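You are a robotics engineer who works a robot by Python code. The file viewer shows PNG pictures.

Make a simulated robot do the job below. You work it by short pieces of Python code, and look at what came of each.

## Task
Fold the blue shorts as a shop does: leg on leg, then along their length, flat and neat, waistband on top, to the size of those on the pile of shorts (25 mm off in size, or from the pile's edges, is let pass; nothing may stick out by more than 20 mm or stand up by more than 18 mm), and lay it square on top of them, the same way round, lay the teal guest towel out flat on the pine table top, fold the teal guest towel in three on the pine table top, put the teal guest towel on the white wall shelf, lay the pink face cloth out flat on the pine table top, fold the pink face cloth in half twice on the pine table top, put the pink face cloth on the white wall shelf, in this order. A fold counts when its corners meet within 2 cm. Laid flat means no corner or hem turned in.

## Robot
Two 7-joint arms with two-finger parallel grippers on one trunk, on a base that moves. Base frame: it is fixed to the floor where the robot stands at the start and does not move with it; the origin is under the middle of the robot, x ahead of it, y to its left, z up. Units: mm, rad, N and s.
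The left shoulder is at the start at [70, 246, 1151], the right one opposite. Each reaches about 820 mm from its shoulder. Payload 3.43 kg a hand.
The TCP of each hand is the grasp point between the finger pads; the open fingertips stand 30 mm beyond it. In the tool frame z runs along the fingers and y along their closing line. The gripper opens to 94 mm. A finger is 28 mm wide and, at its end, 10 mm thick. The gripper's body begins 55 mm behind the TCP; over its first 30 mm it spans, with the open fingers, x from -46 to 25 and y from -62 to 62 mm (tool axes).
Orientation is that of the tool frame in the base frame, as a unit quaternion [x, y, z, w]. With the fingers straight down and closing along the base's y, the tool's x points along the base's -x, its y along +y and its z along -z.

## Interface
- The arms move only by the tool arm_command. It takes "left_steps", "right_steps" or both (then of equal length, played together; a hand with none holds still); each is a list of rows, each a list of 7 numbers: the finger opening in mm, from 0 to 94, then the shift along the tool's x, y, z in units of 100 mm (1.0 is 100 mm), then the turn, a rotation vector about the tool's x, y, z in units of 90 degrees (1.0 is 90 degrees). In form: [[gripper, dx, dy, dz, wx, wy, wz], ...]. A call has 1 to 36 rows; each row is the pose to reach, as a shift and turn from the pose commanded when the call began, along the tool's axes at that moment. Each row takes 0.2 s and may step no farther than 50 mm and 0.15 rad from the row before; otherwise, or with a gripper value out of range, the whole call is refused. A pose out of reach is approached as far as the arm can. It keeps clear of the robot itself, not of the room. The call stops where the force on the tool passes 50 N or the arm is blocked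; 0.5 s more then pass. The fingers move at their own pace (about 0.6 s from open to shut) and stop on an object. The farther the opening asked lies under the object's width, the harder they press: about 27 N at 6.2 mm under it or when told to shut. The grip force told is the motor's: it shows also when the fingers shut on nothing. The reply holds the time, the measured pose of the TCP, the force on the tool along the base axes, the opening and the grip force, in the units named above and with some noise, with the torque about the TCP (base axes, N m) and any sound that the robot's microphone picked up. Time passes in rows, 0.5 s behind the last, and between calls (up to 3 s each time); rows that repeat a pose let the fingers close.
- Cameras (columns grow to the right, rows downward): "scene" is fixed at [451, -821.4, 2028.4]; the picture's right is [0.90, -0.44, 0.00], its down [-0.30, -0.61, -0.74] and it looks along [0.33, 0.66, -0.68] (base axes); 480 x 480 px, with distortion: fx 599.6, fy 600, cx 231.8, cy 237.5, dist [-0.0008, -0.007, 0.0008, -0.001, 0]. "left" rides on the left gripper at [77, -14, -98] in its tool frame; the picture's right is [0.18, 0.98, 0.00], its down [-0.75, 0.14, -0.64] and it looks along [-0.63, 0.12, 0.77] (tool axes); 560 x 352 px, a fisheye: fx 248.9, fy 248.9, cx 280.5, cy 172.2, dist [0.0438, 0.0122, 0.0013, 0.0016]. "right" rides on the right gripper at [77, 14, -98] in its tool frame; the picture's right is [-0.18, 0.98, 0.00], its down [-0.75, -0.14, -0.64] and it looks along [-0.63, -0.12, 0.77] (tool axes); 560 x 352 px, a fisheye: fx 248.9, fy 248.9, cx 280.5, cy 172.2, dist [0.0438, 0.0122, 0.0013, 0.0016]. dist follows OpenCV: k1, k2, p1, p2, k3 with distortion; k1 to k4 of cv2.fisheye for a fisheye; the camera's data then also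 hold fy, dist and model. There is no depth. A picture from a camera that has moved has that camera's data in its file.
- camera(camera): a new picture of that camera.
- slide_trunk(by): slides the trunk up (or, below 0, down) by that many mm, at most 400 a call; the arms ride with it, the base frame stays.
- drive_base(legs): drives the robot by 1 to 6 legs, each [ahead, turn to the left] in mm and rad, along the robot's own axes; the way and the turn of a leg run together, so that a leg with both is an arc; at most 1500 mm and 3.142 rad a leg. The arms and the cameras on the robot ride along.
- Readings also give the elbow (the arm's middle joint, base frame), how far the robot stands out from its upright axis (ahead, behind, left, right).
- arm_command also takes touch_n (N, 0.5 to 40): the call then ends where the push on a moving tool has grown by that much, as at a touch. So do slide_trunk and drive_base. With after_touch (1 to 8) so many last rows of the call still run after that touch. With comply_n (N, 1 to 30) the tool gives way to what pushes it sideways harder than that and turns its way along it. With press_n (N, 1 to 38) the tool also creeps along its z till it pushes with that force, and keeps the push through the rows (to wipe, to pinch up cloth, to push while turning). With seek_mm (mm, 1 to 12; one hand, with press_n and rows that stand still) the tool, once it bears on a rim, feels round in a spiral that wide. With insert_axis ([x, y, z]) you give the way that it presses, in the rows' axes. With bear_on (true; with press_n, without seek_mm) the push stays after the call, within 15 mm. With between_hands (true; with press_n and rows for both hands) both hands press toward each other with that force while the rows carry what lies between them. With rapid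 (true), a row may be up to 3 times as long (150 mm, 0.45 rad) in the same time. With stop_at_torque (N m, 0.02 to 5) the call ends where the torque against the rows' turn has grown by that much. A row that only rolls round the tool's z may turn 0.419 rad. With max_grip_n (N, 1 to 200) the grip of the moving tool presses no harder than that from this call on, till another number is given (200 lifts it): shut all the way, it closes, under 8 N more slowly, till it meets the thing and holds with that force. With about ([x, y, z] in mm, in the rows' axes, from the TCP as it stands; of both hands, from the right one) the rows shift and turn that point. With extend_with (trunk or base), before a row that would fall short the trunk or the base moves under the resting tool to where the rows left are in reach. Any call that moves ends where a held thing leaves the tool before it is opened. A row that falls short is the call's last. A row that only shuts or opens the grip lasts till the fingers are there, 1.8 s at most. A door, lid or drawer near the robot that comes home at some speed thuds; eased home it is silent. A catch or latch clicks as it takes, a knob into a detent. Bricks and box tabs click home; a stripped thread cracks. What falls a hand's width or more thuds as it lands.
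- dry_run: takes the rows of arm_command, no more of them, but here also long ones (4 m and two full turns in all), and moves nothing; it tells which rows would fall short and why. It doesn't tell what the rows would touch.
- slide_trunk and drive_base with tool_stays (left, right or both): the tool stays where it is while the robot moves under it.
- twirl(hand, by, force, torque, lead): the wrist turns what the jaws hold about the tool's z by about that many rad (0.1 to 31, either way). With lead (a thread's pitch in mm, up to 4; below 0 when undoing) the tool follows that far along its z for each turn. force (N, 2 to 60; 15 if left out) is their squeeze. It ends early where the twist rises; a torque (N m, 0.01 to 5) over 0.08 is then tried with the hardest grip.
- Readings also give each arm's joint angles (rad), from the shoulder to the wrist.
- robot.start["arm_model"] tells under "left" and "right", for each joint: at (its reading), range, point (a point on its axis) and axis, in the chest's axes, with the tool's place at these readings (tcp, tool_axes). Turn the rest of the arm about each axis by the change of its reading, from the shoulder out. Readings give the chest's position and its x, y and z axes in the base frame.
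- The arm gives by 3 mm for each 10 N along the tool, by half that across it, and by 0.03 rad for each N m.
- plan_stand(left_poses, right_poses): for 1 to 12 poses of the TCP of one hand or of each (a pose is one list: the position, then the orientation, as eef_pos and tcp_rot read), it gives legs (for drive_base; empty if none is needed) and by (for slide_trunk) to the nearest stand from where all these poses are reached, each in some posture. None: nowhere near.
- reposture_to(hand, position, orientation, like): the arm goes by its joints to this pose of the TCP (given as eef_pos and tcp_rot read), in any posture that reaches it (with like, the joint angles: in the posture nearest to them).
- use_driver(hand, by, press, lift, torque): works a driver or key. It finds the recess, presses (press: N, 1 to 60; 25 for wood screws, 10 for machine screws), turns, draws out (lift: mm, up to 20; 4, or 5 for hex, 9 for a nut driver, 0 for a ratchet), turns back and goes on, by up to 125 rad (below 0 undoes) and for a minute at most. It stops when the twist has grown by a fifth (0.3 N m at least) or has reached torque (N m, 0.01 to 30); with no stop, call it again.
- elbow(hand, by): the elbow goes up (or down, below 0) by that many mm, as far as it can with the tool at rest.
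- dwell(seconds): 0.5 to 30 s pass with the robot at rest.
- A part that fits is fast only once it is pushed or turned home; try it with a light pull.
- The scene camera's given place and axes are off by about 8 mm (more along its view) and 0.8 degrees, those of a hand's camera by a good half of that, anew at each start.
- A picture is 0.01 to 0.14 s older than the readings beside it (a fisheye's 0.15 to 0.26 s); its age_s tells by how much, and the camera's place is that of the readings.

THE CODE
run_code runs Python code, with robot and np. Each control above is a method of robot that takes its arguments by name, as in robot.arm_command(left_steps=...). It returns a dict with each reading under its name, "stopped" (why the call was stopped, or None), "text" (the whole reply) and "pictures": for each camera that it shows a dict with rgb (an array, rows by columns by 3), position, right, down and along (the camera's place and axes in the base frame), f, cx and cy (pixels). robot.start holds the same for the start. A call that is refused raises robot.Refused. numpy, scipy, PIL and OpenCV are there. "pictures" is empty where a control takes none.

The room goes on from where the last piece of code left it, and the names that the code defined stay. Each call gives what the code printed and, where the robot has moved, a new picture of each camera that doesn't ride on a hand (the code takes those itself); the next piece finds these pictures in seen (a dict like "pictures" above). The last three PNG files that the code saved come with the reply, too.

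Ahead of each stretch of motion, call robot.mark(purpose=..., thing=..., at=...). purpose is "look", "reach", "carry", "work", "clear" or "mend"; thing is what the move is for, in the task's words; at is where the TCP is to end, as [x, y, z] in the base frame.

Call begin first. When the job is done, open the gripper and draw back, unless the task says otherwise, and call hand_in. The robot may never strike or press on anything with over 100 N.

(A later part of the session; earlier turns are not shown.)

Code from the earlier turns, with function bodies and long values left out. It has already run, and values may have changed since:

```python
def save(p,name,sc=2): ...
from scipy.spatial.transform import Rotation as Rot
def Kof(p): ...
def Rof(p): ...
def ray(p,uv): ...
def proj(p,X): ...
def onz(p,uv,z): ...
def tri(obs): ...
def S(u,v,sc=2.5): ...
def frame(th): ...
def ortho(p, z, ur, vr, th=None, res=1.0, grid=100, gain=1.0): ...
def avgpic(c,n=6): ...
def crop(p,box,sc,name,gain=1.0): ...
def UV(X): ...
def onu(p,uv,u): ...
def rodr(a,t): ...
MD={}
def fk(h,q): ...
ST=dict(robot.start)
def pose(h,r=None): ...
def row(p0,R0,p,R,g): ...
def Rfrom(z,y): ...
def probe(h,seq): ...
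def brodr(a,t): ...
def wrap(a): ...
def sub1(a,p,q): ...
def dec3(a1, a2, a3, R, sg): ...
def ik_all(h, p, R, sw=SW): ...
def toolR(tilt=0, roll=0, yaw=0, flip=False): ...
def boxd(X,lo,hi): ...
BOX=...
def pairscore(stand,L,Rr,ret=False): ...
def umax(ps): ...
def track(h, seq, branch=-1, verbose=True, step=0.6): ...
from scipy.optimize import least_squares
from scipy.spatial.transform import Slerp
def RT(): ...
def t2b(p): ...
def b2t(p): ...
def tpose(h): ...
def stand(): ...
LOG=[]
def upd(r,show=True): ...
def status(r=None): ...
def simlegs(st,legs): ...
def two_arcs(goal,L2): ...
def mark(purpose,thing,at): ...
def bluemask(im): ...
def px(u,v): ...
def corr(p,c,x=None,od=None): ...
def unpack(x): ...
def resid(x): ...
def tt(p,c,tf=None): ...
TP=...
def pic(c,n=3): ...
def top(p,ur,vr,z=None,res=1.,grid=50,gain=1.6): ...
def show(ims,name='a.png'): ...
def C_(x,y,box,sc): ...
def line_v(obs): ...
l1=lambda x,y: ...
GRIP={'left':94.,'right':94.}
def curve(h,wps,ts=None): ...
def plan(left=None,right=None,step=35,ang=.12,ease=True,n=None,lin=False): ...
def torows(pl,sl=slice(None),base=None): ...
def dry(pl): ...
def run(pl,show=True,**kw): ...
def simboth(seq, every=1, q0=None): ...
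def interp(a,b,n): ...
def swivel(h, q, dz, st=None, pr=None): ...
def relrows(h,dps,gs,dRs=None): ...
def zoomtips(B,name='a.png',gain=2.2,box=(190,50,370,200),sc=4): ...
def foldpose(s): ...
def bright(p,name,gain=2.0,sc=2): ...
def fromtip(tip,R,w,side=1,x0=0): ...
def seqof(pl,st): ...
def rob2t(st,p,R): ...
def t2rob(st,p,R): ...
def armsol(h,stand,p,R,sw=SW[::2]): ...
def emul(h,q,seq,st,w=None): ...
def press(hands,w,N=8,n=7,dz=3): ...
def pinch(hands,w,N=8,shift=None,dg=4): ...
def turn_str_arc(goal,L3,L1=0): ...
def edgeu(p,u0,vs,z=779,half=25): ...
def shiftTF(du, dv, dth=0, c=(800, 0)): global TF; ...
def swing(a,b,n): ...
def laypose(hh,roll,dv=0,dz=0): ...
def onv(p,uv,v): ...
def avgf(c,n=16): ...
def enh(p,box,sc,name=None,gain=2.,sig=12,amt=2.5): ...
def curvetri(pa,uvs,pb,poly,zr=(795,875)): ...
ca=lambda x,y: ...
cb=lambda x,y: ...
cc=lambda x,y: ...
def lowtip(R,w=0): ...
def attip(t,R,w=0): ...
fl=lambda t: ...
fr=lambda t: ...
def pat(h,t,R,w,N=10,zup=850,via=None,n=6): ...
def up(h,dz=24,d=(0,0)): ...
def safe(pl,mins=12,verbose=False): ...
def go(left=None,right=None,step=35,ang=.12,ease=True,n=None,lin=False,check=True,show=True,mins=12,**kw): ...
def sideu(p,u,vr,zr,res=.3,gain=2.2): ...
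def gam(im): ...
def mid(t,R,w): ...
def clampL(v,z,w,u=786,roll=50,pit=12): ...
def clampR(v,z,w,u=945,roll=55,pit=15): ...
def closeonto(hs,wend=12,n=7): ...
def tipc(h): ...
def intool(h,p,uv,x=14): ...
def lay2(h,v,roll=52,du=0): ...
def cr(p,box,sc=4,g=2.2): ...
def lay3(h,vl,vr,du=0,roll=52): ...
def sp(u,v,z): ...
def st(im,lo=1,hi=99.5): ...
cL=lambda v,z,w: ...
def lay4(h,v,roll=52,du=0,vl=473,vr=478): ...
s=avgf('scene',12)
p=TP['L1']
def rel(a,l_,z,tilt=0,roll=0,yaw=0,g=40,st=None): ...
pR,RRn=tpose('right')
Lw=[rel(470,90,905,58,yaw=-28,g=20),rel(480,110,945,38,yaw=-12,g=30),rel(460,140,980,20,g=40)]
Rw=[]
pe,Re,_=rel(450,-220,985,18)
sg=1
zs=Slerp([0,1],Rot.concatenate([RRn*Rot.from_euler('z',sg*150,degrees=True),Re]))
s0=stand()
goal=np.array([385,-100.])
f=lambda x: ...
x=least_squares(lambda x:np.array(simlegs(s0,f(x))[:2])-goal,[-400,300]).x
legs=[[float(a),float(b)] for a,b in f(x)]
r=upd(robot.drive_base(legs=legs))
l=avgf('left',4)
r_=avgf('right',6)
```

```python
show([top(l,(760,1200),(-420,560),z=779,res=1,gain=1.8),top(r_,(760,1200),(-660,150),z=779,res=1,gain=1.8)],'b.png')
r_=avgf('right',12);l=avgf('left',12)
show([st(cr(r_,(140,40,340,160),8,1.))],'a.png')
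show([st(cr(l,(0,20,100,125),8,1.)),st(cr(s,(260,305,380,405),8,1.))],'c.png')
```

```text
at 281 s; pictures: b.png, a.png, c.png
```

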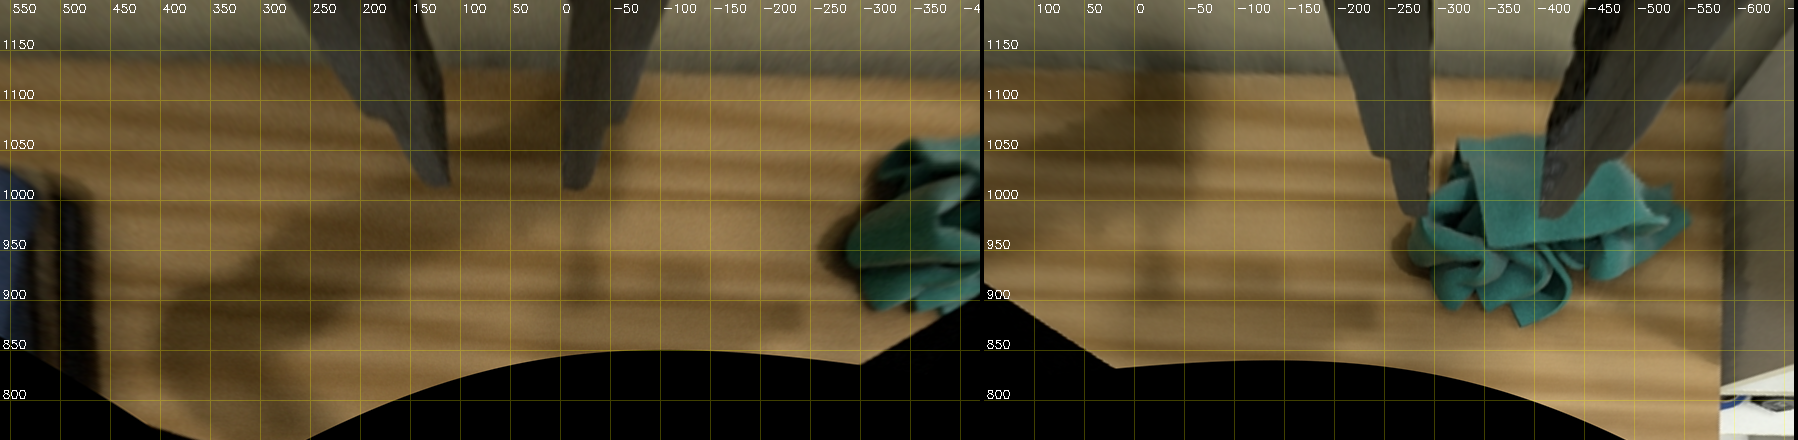

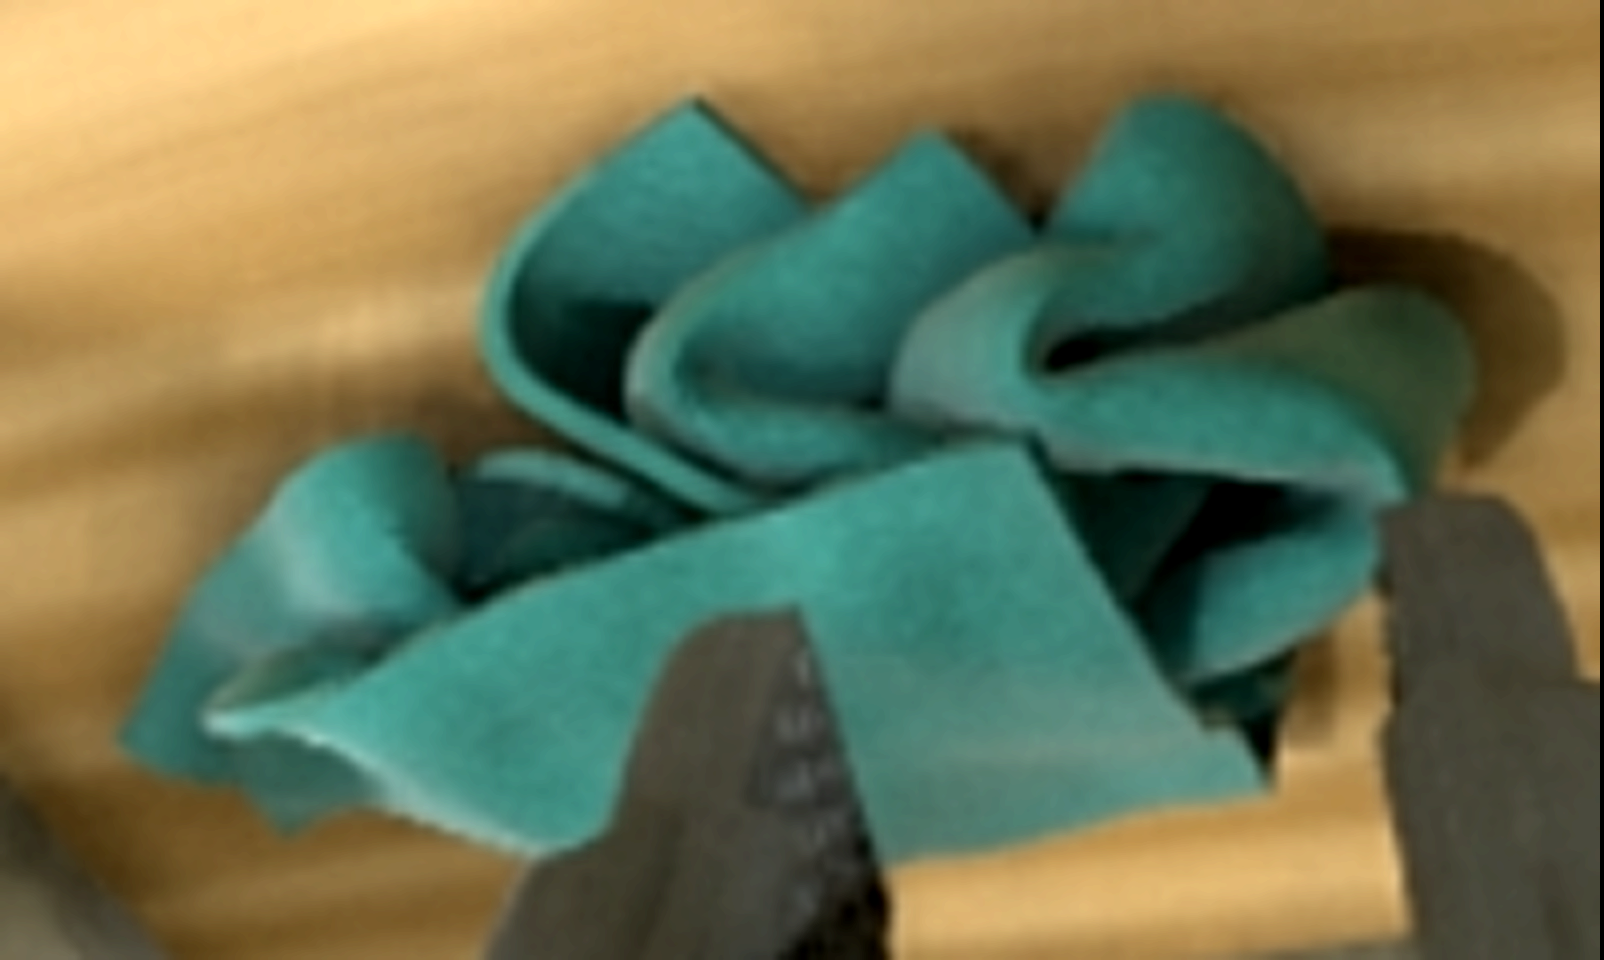

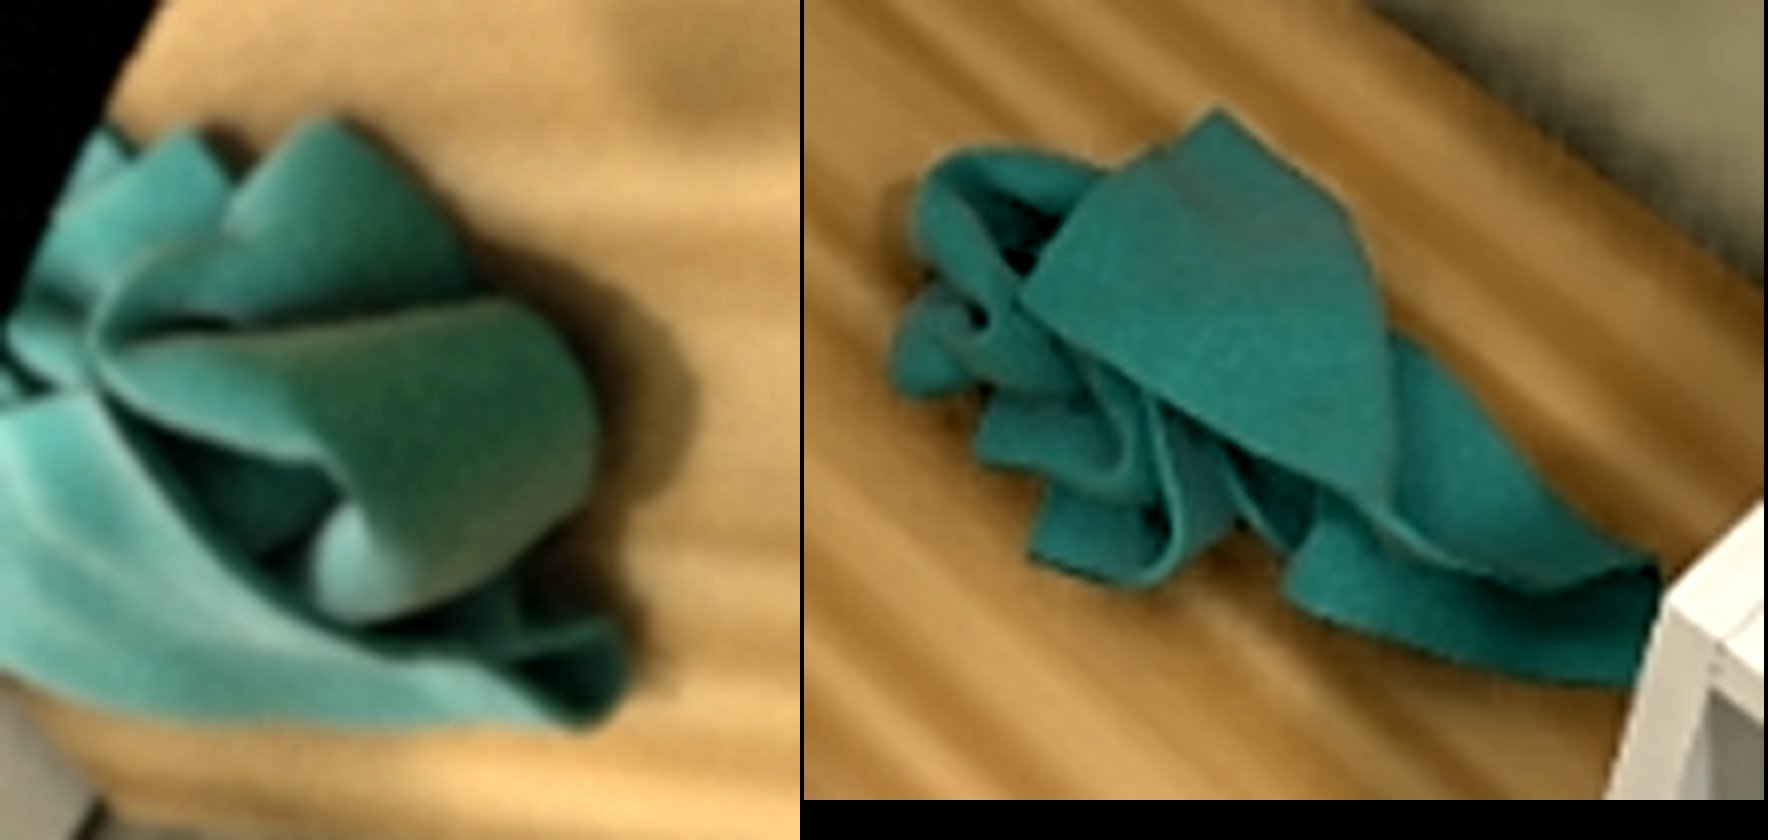

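```python
shiftTF(-10,8,-1.4,(800,-100))
r_=avgf('right',10);l=avgf('left',10);s=avgf('scene',10)
print(stand(),edgeu(l,1137,[-250,-150,280,400]),edgeu(r_,1137,[-540,-170,-100]))
BR=(140,40,340,160);BL=(0,20,100,125);BS=(260,305,380,405)
oR=lambda x,y:(r_,[C_(x,y,BR,8)]);oL=lambda x,y:(l,[C_(x,y,BL,8)]);oS=lambda x,y:(s,[C_(x-804,y,BS,8)])
print('A',tri([oR(1022,443),oL(97,388)]),tri([oR(1022,443),oS(1020,295)]))
print('C',tri([oR(697,98),oL(103,128)]),tri([oR(697,98),oS(1028,555)]))
print('foldtip',tri([oR(1272,795),oL(590,725)]),tri([oR(1272,795),oS(1218,108)]))
print('pt',tri([oR(205,715),oS(1390,525)]),tri([oR(285,832),oS(1650,558)]))
print('B',[onz(r_,[C_(118,738,BR,8)],z)[0] for z in(781,790)])
# bookcase: side plane and front edge
print('case top corner',tri([(s,[(368.5,379)]),(r_,[((925-900)/1.6,458/1.6)])]))
for xy in[(1025,100),(960,200),(905,320)]: print([onv(r_,[((xy[0]-900)/1.6,xy[1]/1.6)],v)[0].round() for v in(-620,-660,-700)])
print([onz(s,[(368.5,379)],z)[0].round() for z in(1000,1100,1200)],[onz(s,[(479,283)],z)[0].round() for z in(1100,)],[onz(s,[(343,479)],z)[0].round() for z in(600,700,800)])
show([top(r_,(820,1120),(-600,-230),z=805,res=.35,gain=2.2)],'b.png')
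```

```text
(np.float64(399.86521009682497), np.float64(-112.08841992335164), np.float64(0.719472454640873), 1081.4) [(-250, np.float64(1140.5)), (-150, np.float64(1141.5)), (280, np.float64(1138.0)), (400, np.float64(1138.5))] [(-540, np.float64(1131.5)), (-170, np.float64(1140.5)), (-100, np.float64(1140.0))]
A (array([ 923.1, -349.1,  834.9]), [np.float64(1.0261397340712997), np.float64(1.0261397340712912)]) (array([ 928.9, -350.9,  826.2]), [np.float64(2.1364033143801606), np.float64(2.1364033143799386)])
C (array([ 900. , -393.6,  773.1]), [np.float64(5.667202850710782), np.float64(5.6672028507105505)]) (array([ 892.8, -393.9,  768.7]), [np.float64(2.706608565561451), np.float64(2.7066085655616585)])
foldtip (array([1053.9, -323.9,  797.5]), [np.float64(1.215185019877151), np.float64(1.2151850198772494)]) (array([1055.6, -326.2,  793.2]), [np.float64(4.118383399589564), np.float64(4.118383399589562)])
pt (array([ 939.3, -488.7,  837.7]), [np.float64(2.499361590459671), np.float64(2.499361590459632)]) (array([1022.9, -531.7,  786. ]), [np.float64(4.422803140027556), np.float64(4.422803140027522)])
B [array([ 995.7, -557. ,  781. ]), array([ 987.4, -549. ,  790. ])]
case top corner (array([ 869. , -610.5, 1039.2]), [np.float64(22.911901366961647), np.float64(22.911901366961384)])
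[array([ 845., -620.,  752.]), array([ 858., -660.,  712.]), array([ 871., -700.,  672.])]
[array([ 847., -620.,  875.]), array([ 861., -660.,  851.]), array([ 875., -700.,  828.])]
[array([ 851., -620.,  974.]), array([ 865., -660.,  963.]), array([ 879., -700.,  953.])]
[array([ 870., -611., 1000.]), array([ 803., -641., 1100.]), array([ 736., -671., 1200.])] [array([1167., -658., 1100.])] [array([ 858., -623.,  600.]), array([ 811., -644.,  700.]), array([ 763., -664.,  800.])]
at 281 s; pictures: b.png
```

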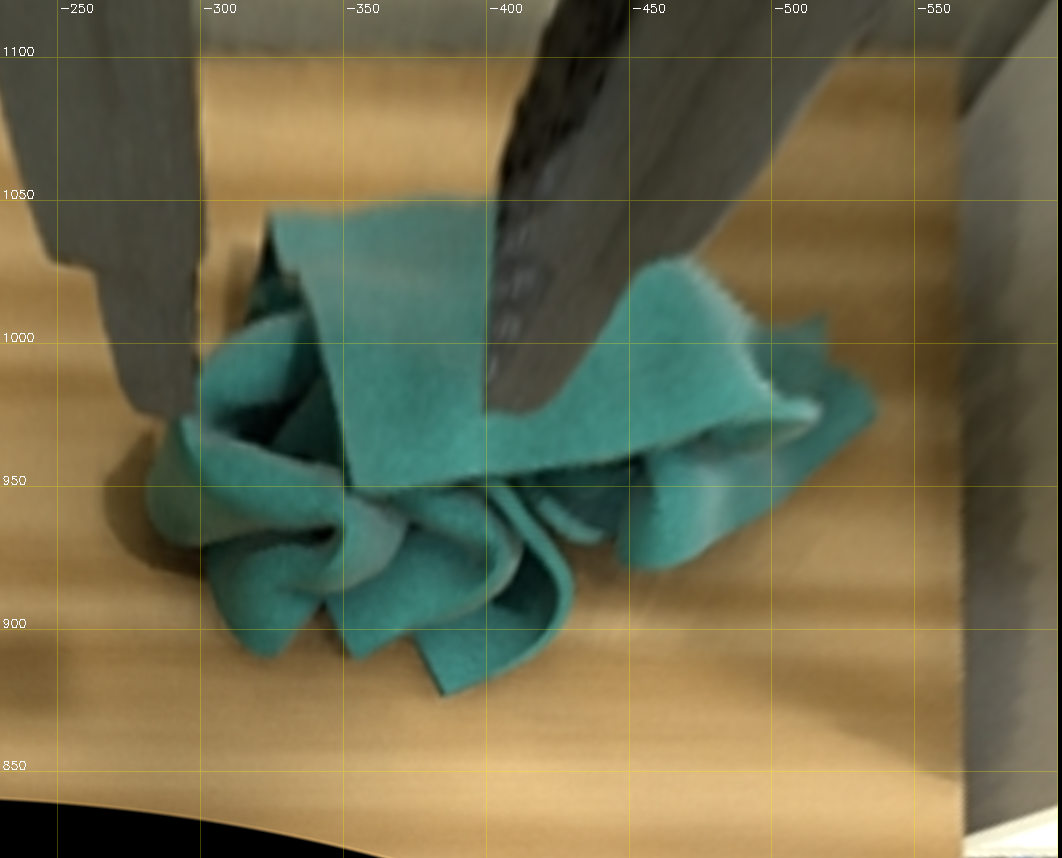

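```python
BOX[3]=(np.array([845,-1400,0]),np.array([1200,-615,1030]))
A=np.array([924,-349,833.])
RA=toolR(0,roll=55,yaw=-115);zA=RA.apply([0,0,1]);print(zA,RA.apply([0,1,0]),RA.apply([1,0,0]))
preA=fromtip(A+[0,-18,0]-zA*75,RA,36,-1)
Lw=[(np.array([845,-110,965.]),toolR(14,roll=18,yaw=-55),38),preA]
Rw=[(np.array([825,-430,965.]),toolR(36,yaw=8),40),(np.array([815,-490,915.]),toolR(52,yaw=20),40)]
pl=plan(Lw,Rw,35,ang=.135);print(safe(pl),dry(pl));q=simboth(seqof(pl,stand()),every=5);print(q)
```

```text
[ 0.7 -0.3 -0.6] [ 0.5 -0.2  0.8] [0.4 0.9 0. ]
safe {'left': {'shelf': 57}, 'right': {'shelf': 71, 'case': 65}} gap 106 Eend {'left': array([732.,  64., 984.]), 'right': array([ 351., -622., 1076.])}
dry 19 every row is in reach
True True
0 gap 264 | l shelf 69 mg 0.34 err 0 E [ 682.  325. 1037.] | r shelf 71 mg 0.26 err 0 E [ 612. -612. 1101.]
5 gap 257 | l shelf 79 mg 0.41 err 0 E [ 722.  262. 1022.] | r shelf 121 mg 0.09 err 0 E [ 514. -645. 1088.]
10 gap 211 | l shelf 102 mg 0.32 err 1 E [736. 159. 974.] | r shelf 178 mg 0.02 err 0 E [ 415. -643. 1085.]
15 gap 135 | l shelf 146 mg 0.33 err 0 E [731.  88. 970.] | r shelf 232 mg 0.06 err 0 E [ 359. -625. 1079.]
18 gap 106 | l shelf 159 mg 0.25 err 0 E [732.  64. 984.] | r shelf 247 mg 0.09 err 0 E [ 351. -622. 1076.]
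{'left': array([ 1.2, -0.2,  1.6,  1.6, -2.3, -1.7,  0.2]), 'right': array([ 1.6,  2.1,  1.4,  2.4, -1.5, -0.6,  0.1])}
at 281 s; pictures: scene
```

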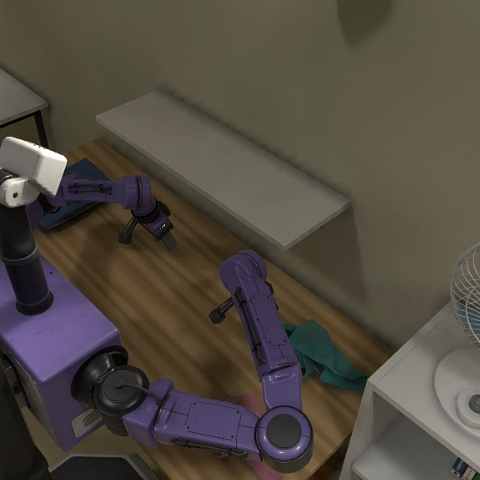

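```python
Rw=[(np.array([835,-440,955.]),toolR(30,yaw=4),40),(np.array([835,-505,890.]),toolR(44,yaw=8),50)]
mark('reach','teal guest towel',preA[0])
go(Lw,Rw,35,ang=.135)
l=avgf('left',8);r_=avgf('right',8)
print(l['position'],r_['position'],proj(l,A[None]),proj(r_,A[None]))
show([cr(l,(0,0,560,352),1.7,1.8),cr(r_,(0,0,560,352),1.7,1.8)],'a.png')
def around(p,X,h=70,sc=6):
    c=proj(p,np.array([X],float))[0].round().astype(int);x0=int(np.clip(c[0]-h,0,p['rgb'].shape[1]-2*h));y0=int(np.clip(c[1]-h,0,p['rgb'].shape[0]-2*h));b=(x0,y0,x0+2*h,y0+2*h)
    return st(cr(p,b,sc,1.)),b
(i1,b1),(i2,b2)=around(l,A),around(r_,A);print(b1,b2);show([i1,i2],'b.png')
```

```text
safe {'left': {'shelf': 57}, 'right': {'shelf': 71, 'case': 48}} gap 105 Eend {'left': array([732.,  64., 984.]), 'right': array([ 394., -637., 1085.])}
dry 19 every row is in reach
extra {"left joints allow a turn about the tool's z of": [3.665, -1.745], "right joints allow a turn about the tool's z of": [2.269, -3.665]}
L [ 855.6 -334.5  907.4] z [0.74, -0.35, -0.57] y [0.52, -0.24, 0.82] F [-1.2 -0.4 -0.7] w 36.4 g 0.1 elb [734.  66. 996.] q [ 1.3 -0.1  1.6  1.6 -2.3 -1.7  0.3]
R [ 835.8 -505.1  889.8] z [0.69, 0.1, -0.72] y [-0.14, 0.99, 0.0] F [-1.3 -1.4 -0.8] w 48.6 g 0.0 elb [ 396. -640. 1086.] q [ 1.5  1.9  1.5  2.4 -1.8 -0.8  0.7]
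stand [ 399.9 -112.1    0.7 1081.6] t 285.5
[ 807.  -225.6  952.1] [ 713.7 -509.9  906.9] [[257.9  71. ]] [[427.7 104.2]]
(188, 1, 328, 141) (358, 34, 498, 174)
at 286 s; pictures: scene, a.png, b.png
```

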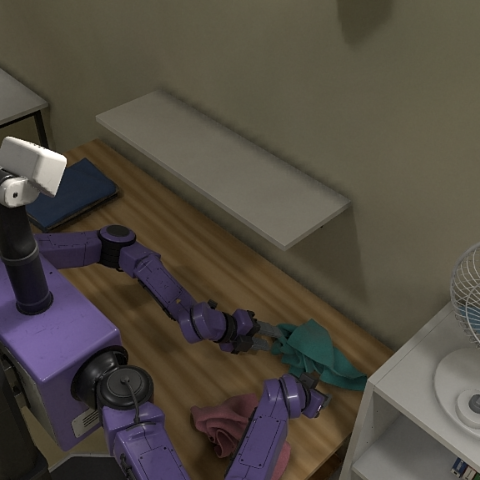

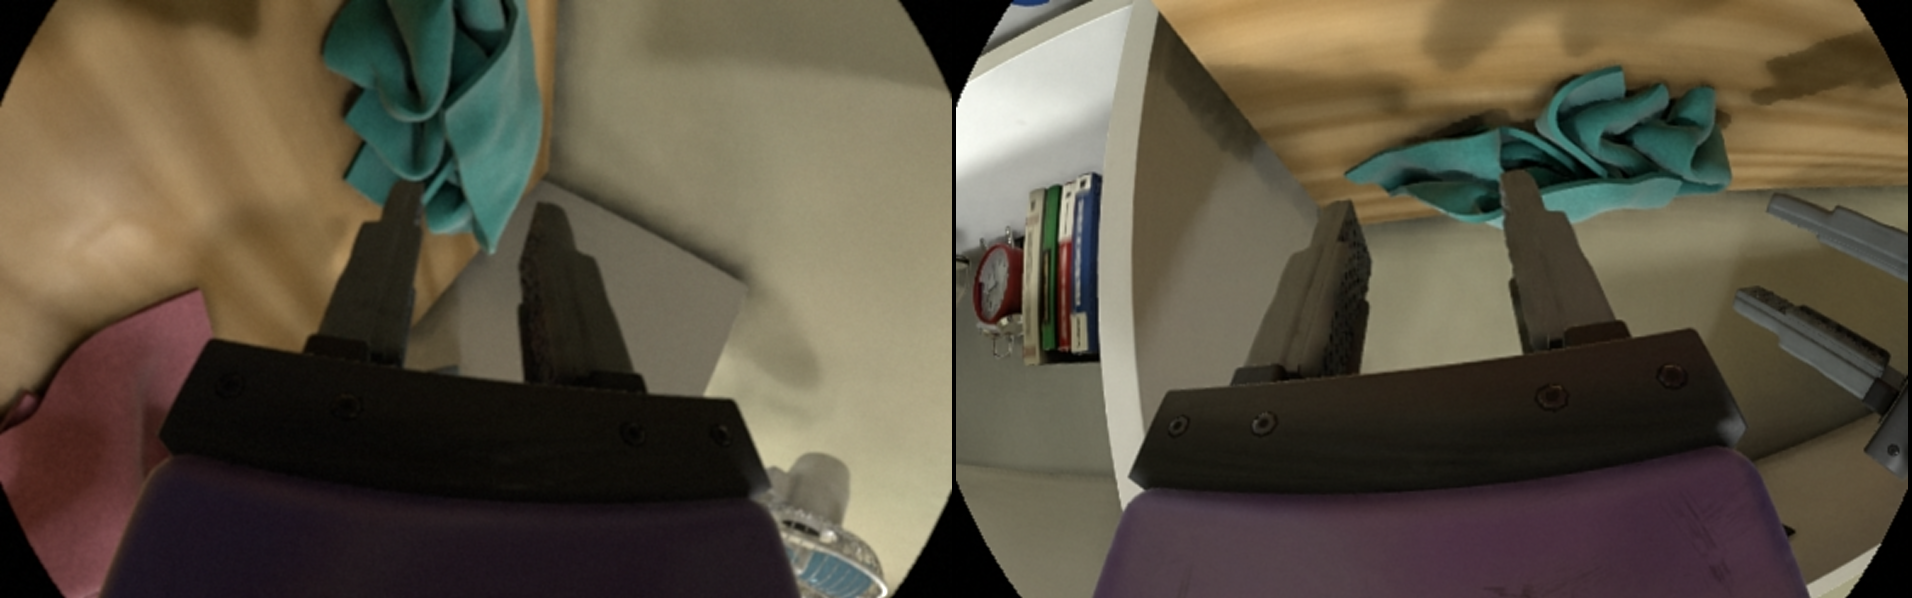

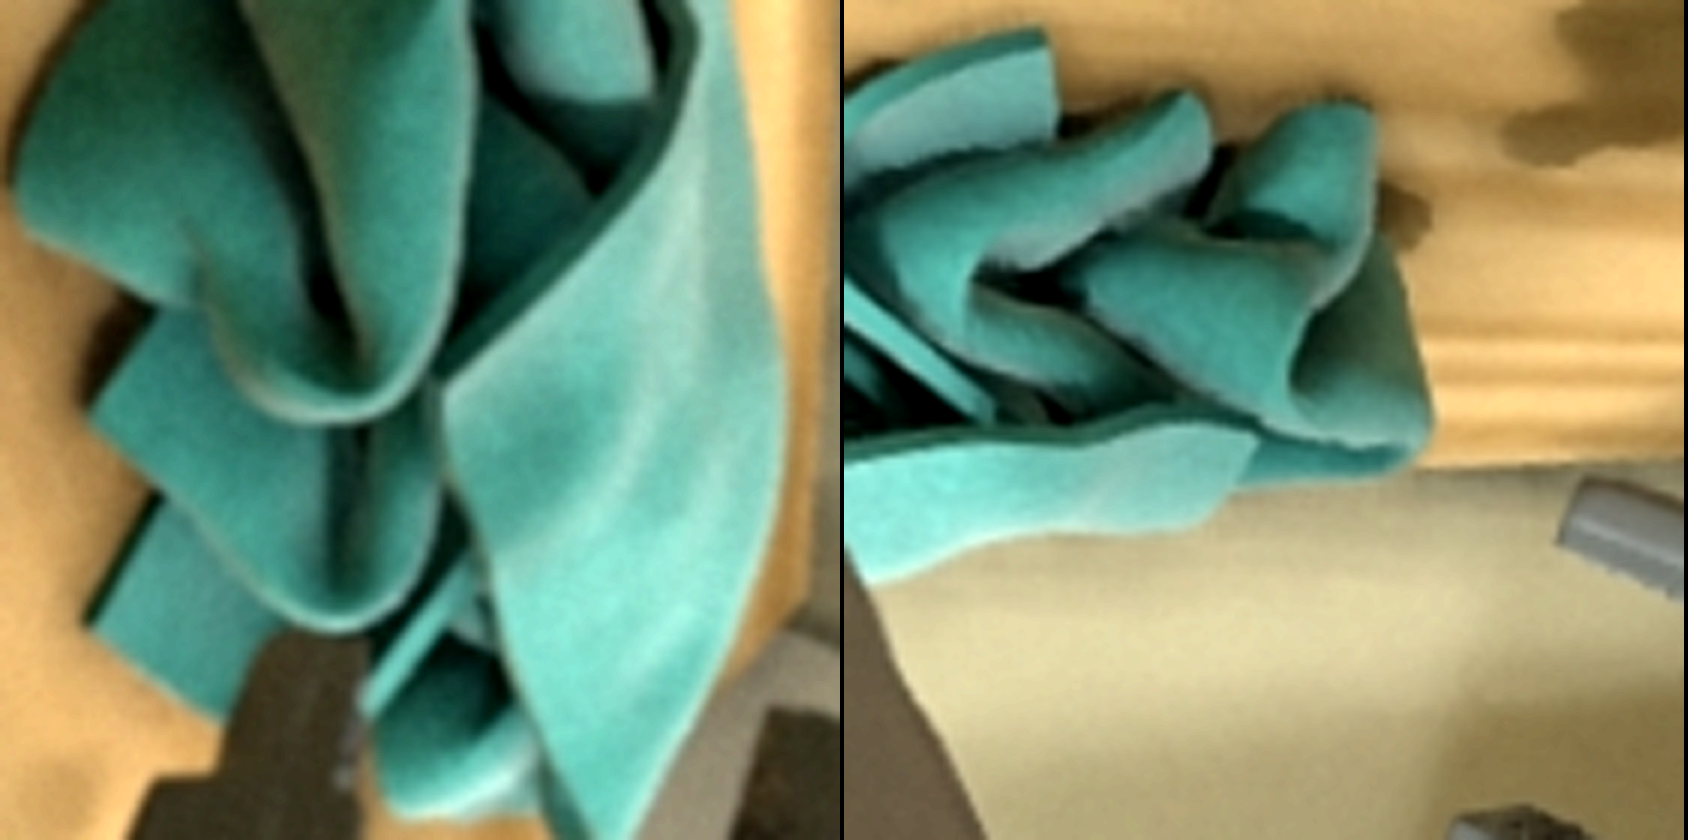

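```python
oL=lambda x,y:(l,[C_(x,y,b1,6)]);oR=lambda x,y:(r_,[C_(x-844,y,b2,6)])
print('A',tri([oL(445,385),oR(1255,437)]),'C',tri([oL(92,628),oR(1045,48)]))
def ct(pa,A_,pb,B_):
    # for each point of curve A_ in camera pa find the best point on polyline B_ in pb
    Bd=np.array(B_,float);t=np.linspace(0,len(Bd)-1,300);Bi=np.stack([np.interp(t,np.arange(len(Bd)),Bd[:,i]) for i in(0,1)],1)
    for a in A_:
        best=min((tri([pa(*a),pb(*b)]) for b in Bi),key=lambda x:x[1][0]);print('  ',a,best[0].round(),round(best[1][0],1))
print('edge');ct(oL,[(443,430),(455,480),(480,530),(495,600),(510,680)],oR,[(1255,437),(1200,424),(1160,424),(1120,440),(1080,448),(1000,443),(920,447),(845,462)])
print('loop1');ct(oL,[(462,250),(445,330),(410,385),(350,410),(270,400),(215,330)],oR,[(1400,450),(1320,432),(1250,410),(1180,375),(1120,330),(1075,275),(1100,245),(1180,230)])
print('loop2');ct(oL,[(435,480),(425,550),(390,610),(335,625),(260,595)],oR,[(1130,405),(1050,385),(970,355),(910,300),(870,240),(900,195),(1000,165)])
r2=r_
print('B',onz(r_,[((1346-956)/1.7,177/1.7)],783))
```

```text
A (array([ 930.2, -346.8,  832.8]), [np.float64(0.38507763931067207), np.float64(0.3850776393106348)]) C (array([ 894.6, -389.9,  779.1]), [np.float64(0.5273037918122898), np.float64(0.527303791812385)])
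edge
   (443, 430) [ 927. -352.  833.] 0.0
   (455, 480) [ 932. -366.  830.] 0.0
   (480, 530) [ 933. -376.  832.] 0.0
   (495, 600) [ 937. -395.  829.] 0.0
   (510, 680) [ 937. -415.  830.] 0.0
loop1
   (462, 250) [ 945. -336.  824.] 0.9
   (445, 330) [ 936. -343.  827.] 0.9
   (410, 385) [ 918. -337.  839.] 0.0
   (350, 410) [ 938. -367.  803.] 0.0
   (270, 400) [ 929. -362.  795.] 0.0
   (215, 330) [ 929. -350.  791.] 2.5
loop2
   (435, 480) [ 951. -389.  807.] 0.0
   (425, 550) [ 925. -375.  828.] 0.0
   (390, 610) [ 931. -403.  810.] 0.0
   (335, 625) [ 929. -411.  797.] 0.0
   (260, 595) [ 922. -401.  788.] 0.0
B [[ 997.8 -555.3  783. ]]
at 286 s; pictures: none, as the robot has not moved
```

```python
RA=toolR(0,roll=66,yaw=-108)
Lw=[fromtip((900,-368,836),RA,32,-1),fromtip((921,-374,822),RA,32,-1),fromtip((938,-374,819),RA,32,-1),fromtip((955,-373,817),RA,32,-1)]
mark('reach','teal guest towel',Lw[-1][0])
go(Lw,step=12,ang=.06)
l=avgf('left',6);r_=avgf('right',6)
(i1,b1),(i2,b2)=around(l,A+[10,-10,0],80,5),around(r_,A+[10,-10,0],70,6);print(b1,b2);show([i1,i2],'b.png')
```

```text
safe {'left': {'table': 34}} gap 83 Eend {'left': array([713.,  11., 990.])}
dry 12 every row is in reach
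extra {"left joints allow a turn about the tool's z of": [0.873, -2.793]}
L [ 935.5 -366.9  844.2] z [0.87, -0.28, -0.41] y [0.38, -0.13, 0.91] F [-2.3 -0.8 -0.8] w 33.5 g 0.0 elb [711.   9. 994.] q [ 1.3 -0.4  1.4  1.1 -2.6 -1.3  0.4]
R [ 835.8 -505.1  889.9] z [0.69, 0.1, -0.72] y [-0.14, 0.99, 0.0] F [-0.9 -1.3 -1.3] w 48.6 g 0.0 elb [ 396. -640. 1085.] q [ 1.5  1.9  1.5  2.4 -1.8 -0.8  0.7]
stand [ 399.9 -112.1    0.7 1080.9] t 288.4
(180, 71, 340, 231) (345, 38, 485, 178)
at 288 s; pictures: scene, b.png
```

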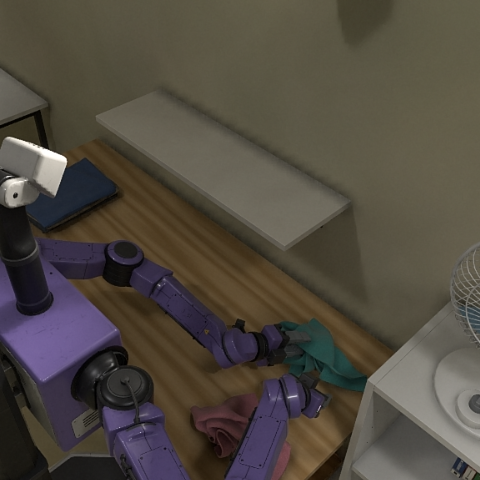

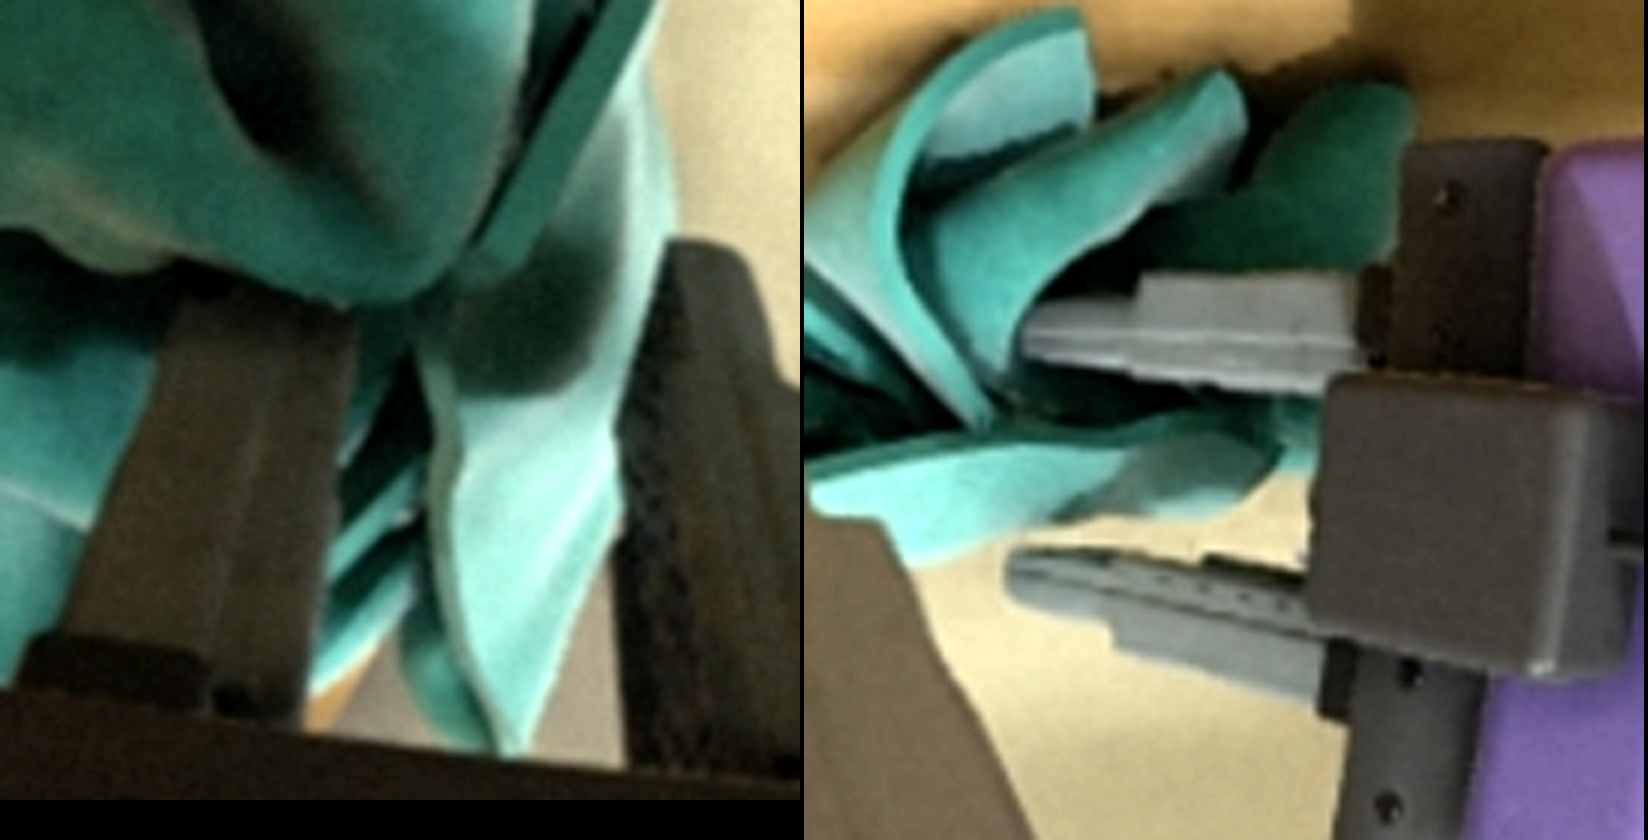

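```python
oL=lambda x,y:(l,[C_(x,y,b1,5)]);oR=lambda x,y:(r_,[C_(x-804,y,b2,6)])
pt,Rt=tpose('left');tl_=lambda X:Rt.inv().apply(X-pt).round()
for a,b in[((515,265),(1278,455)),((470,270),(1240,437))]:
    X,e=tri([oL(*a),oR(*b)]);print(X.round(),e[0],tl_(X))
def ct(pa,A_,pb,B_):
    Bd=np.array(B_,float);t=np.linspace(0,len(Bd)-1,300);Bi=np.stack([np.interp(t,np.arange(len(Bd)),Bd[:,i]) for i in(0,1)],1);out=[]
    for a in A_:
        best=min((tri([pa(*a),pb(*b)]) for b in Bi),key=lambda x:x[1][0]);print('  ',a,best[0].round(),round(best[1][0],1),tl_(best[0]));out.append(best[0])
    return np.array(out)
ct(oL,[(460,290),(445,340),(455,400),(462,450),(445,520)],oR,[(1278,455),(1240,435),(1190,432),(1150,450),(1120,452),(1030,443),(920,460),(815,480)])
print(proj(r_,(pt+Rt.apply([-14,-16,30]))[None]),C_(1025-804,355,b2,6))
show([cr(l,(0,0,560,352),1.7,2.2),cr(r_,(200,0,560,252),2.6,1.8)],'a.png')
```

```text
[ 942. -344.  839.] 1.5197568530463514 [24. -5.  2.]
[ 945. -350.  834.] 0.994121281907688 [19. -8.  7.]
   (460, 290) [ 941. -348.  835.] 0.0 [19. -8.  3.]
   (445, 340) [ 945. -362.  832.] 0.0 [ 8. -8. 12.]
   (455, 400) [ 954. -384.  829.] 0.0 [-10.  -5.  27.]
   (462, 450) [ 959. -400.  828.] 0.0 [-25.  -2.  36.]
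   (445, 520) [ 936. -380.  837.] 0.0 [-13.  -5.   7.]
[[382.  101.2]] (381.4166666666667, 96.75)
at 288 s; pictures: a.png
```

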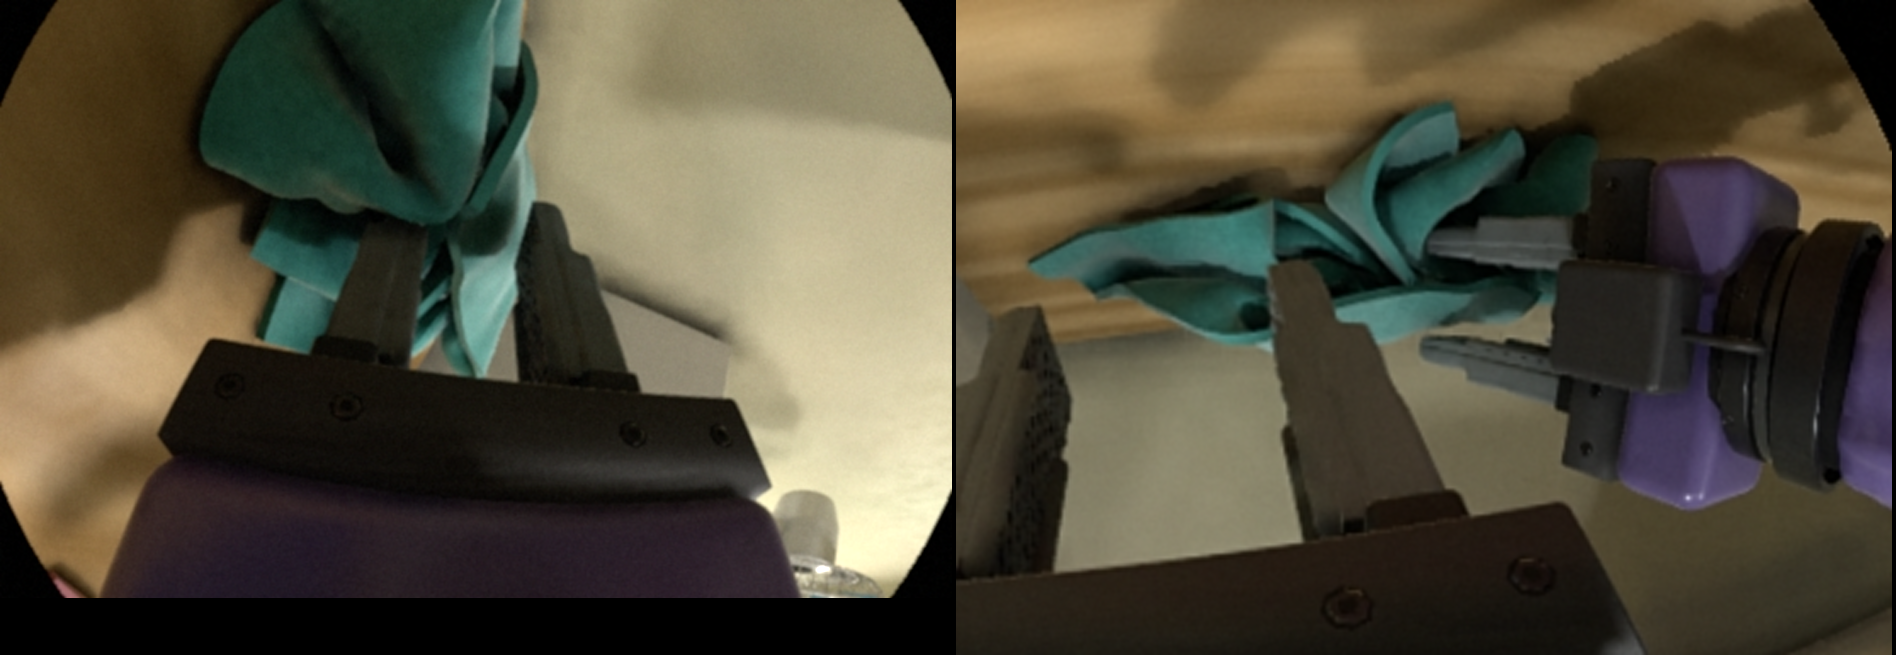

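```python
pt,Rt=tpose('left')
d=[Rt.apply(x) for x in[(0,1,3),(1,1,6),(2,1,8),(2,1,8),(2,1,8),(2,1,8),(2,1,8)]]
r=upd(robot.arm_command(left_steps=relrows('left',d,[29,25,19,12,5,0,0])),False);GRIP['left']=0;print(r['stopped'],ST['left_width'])
mark('carry','teal guest towel',(880,-335,925))
r=go([up('left',14),(np.array([915,-355,895.]),toolR(0,roll=62,yaw=-108),0),(np.array([880,-335,925.]),toolR(0,roll=55,yaw=-108),0)],step=20)
l=avgf('left',6);r_=avgf('right',6);s=avgf('scene',4)
show([cr(l,(0,0,560,352),1.7,2.2),cr(r_,(0,0,560,352),1.7,1.8)],'a.png')
show([cr(s,(200,260,400,440),4,1.8),st(cr(l,(200,40,380,220),4,1))],'b.png')
```

```text
None 6.9
safe {'left': {'table': 38}} gap 90 Eend {'left': array([ 735.,   48., 1011.])}
dry 7 every row is in reach
extra {"left joints allow a turn about the tool's z of": [3.491, -1.571]}
L [ 880.2 -334.5  925.4] z [0.78, -0.26, -0.58] y [0.55, -0.18, 0.82] F [-1.2 -0.6 -0.8] w 6.9 g 10.9 elb [ 732.   49. 1009.] q [ 1.3 -0.2  1.6  1.5 -2.2 -1.7  0.3]
R [ 835.9 -505.   889.8] z [0.69, 0.1, -0.72] y [-0.14, 0.99, 0.0] F [-1.1 -1.7 -1. ] w 48.6 g 0.1 elb [ 396. -640. 1085.] q [ 1.5  1.9  1.5  2.4 -1.8 -0.8  0.7]
stand [ 399.9 -112.1    0.7 1081.5] t 297.7
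at 298 s; pictures: scene, a.png, b.png
```

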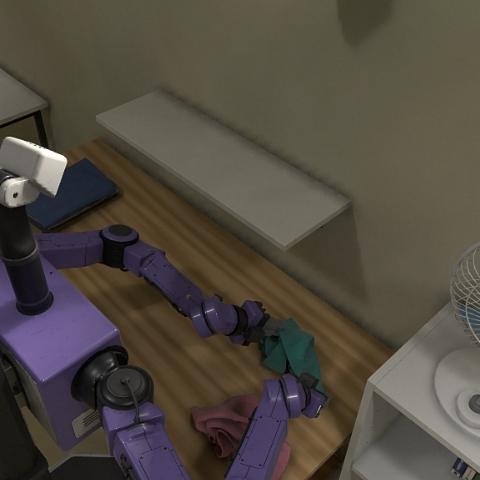

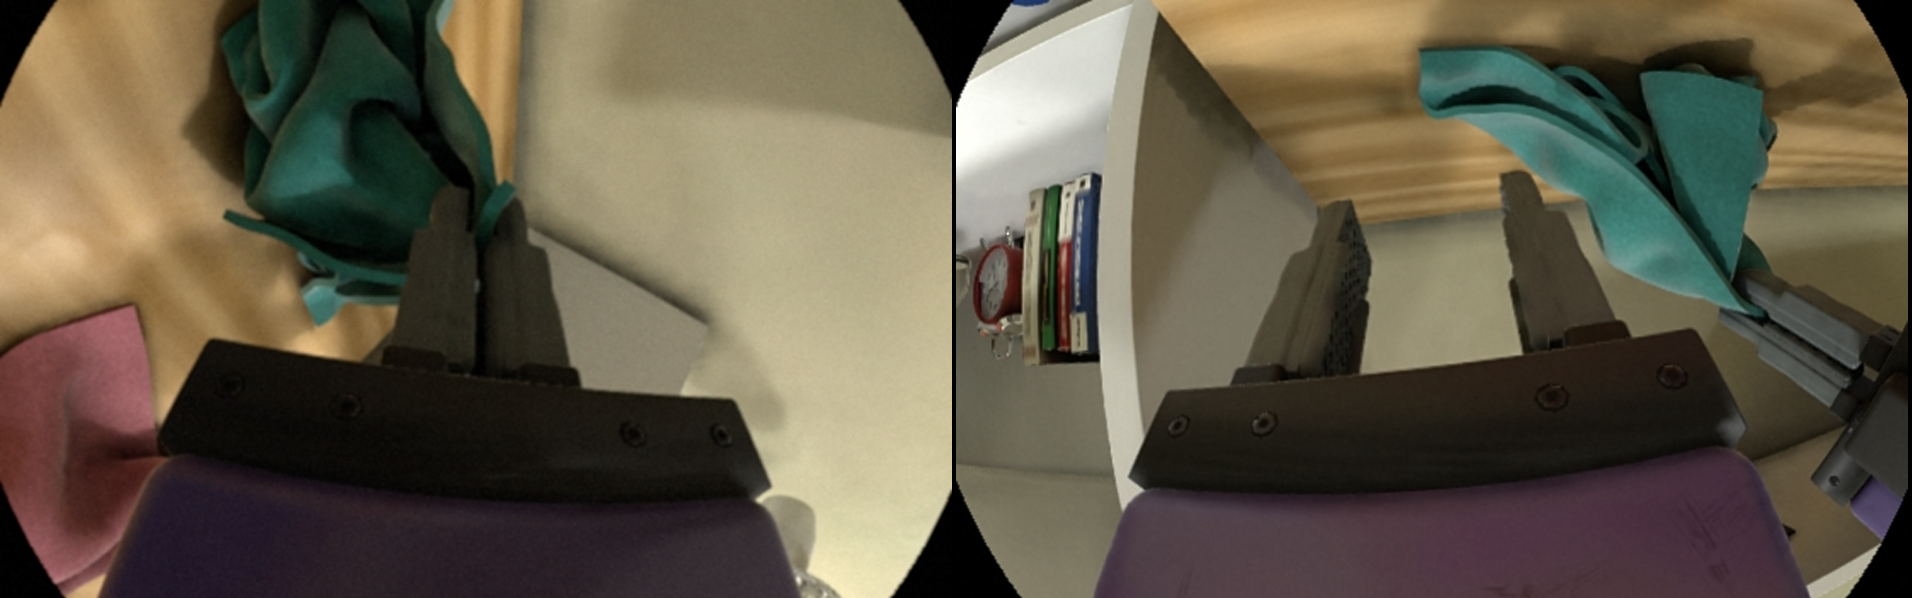

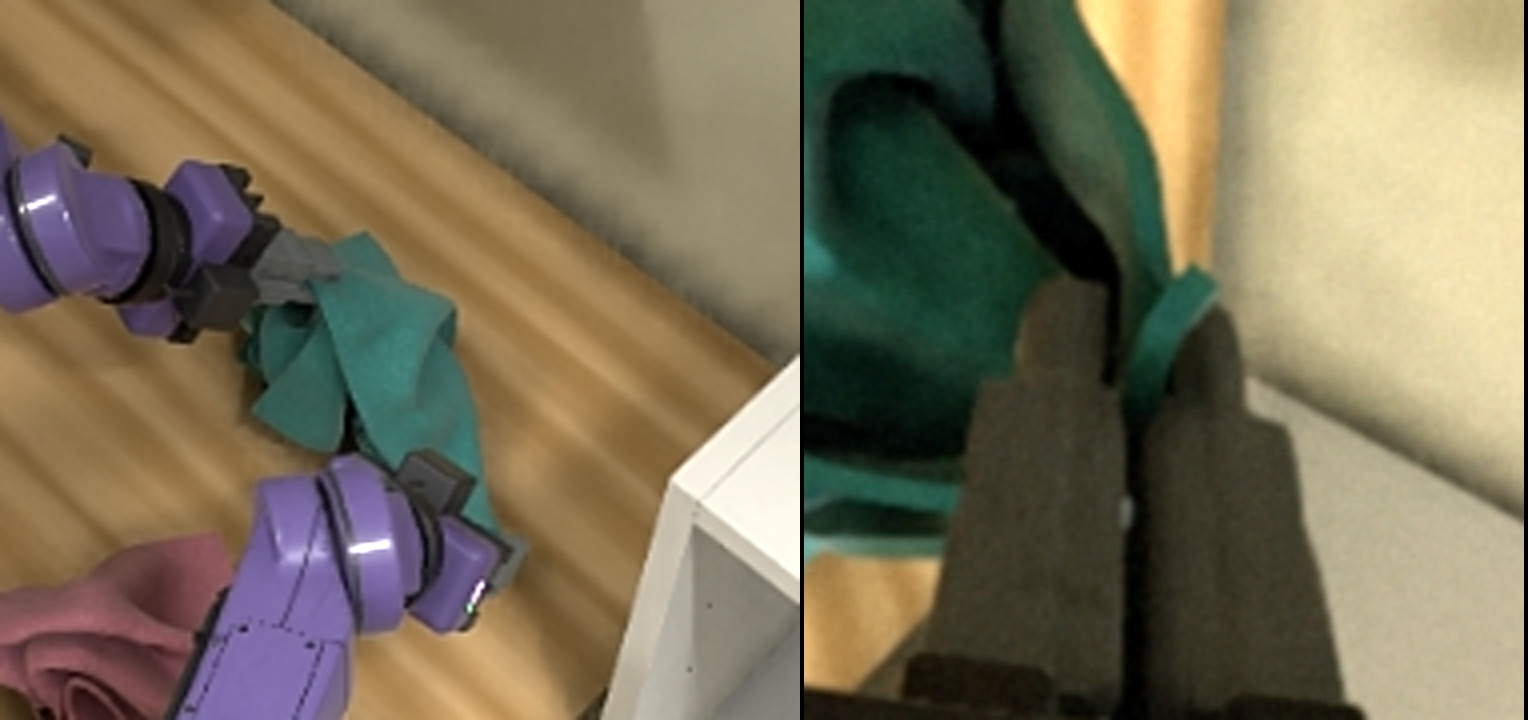

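```python
r_=avgf('right',12)
show([st(cr(r_,(400,120,520,230),8,1.)),st(cr(r_,(255,10,375,120),8,1.))],'a.png')
print(ST['text'][:400]);print([ (x.split('left_width: ')[1][:4],x.split('left_gripper_force: ')[1][:4]) for x in LOG[-4:]])
l=avgf('left',8);s=avgf('scene',8)
print('B',[onz(r_,[((1420-956)/1.7,50/1.7)],z)[0] for z in(783,800)],tri([(r_,[((1420-956)/1.7,50/1.7)]),(l,[(318/1.7,325/1.7)])]),tri([(r_,[((1420-956)/1.7,50/1.7)]),(l,[(302/1.7,290/1.7)])]))
print('C',tri([(r_,[((1641-956)/1.7,73/1.7)]),(l,[(302/1.7,255/1.7)])]),tri([(r_,[((1762-956)/1.7,92/1.7)]),(l,[(225/1.7,215/1.7)])]))
show([st(cr(l,(110,90,270,210),7,1))],'b.png')
```

```text
time_s: 297.7
left_eef_pos: [926.1, -72.5, 925.4]
left_tcp_rot: [0.642, 0.614, 0.317, 0.333]
left_force: [-1.0, -0.9, -0.8]
left_ft_torque: [0.06, -0.13, 0.05]
left_width: 6.9
left_gripper_force: 10.9
left_joint angles: [1.299, -0.206, 1.644, 1.487, -2.248, -1.731, 0.312]
left_elbow: [680.0, 257.0, 1009.0]
right_eef_pos: [929.3, -248.7, 889.8]
right_tcp_rot: [-0.189, 0.908, 0.076, 0.365]
right_for
[('36.4', '0.1\n'), ('33.5', '0.0\n'), ('6.9\n', '11.2'), ('6.9\n', '10.9')]
B [array([ 867.3, -498.5,  783. ]), array([ 846.2, -500.1,  800. ])] (array([ 873.3, -498. ,  777.9]), [np.float64(0.15699509779458581), np.float64(0.15699509779461787)]) (array([ 889.7, -492.6,  754.8]), [np.float64(8.722624340415566), np.float64(8.722624340415386)])
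C (array([ 873.5, -398.5,  802.1]), [np.float64(5.9632101039321395), np.float64(5.963210103932067)]) (array([ 851.2, -341.3,  816.2]), [np.float64(0.9311421604390063), np.float64(0.9311421604390111)])
at 298 s; pictures: a.png, b.png
```

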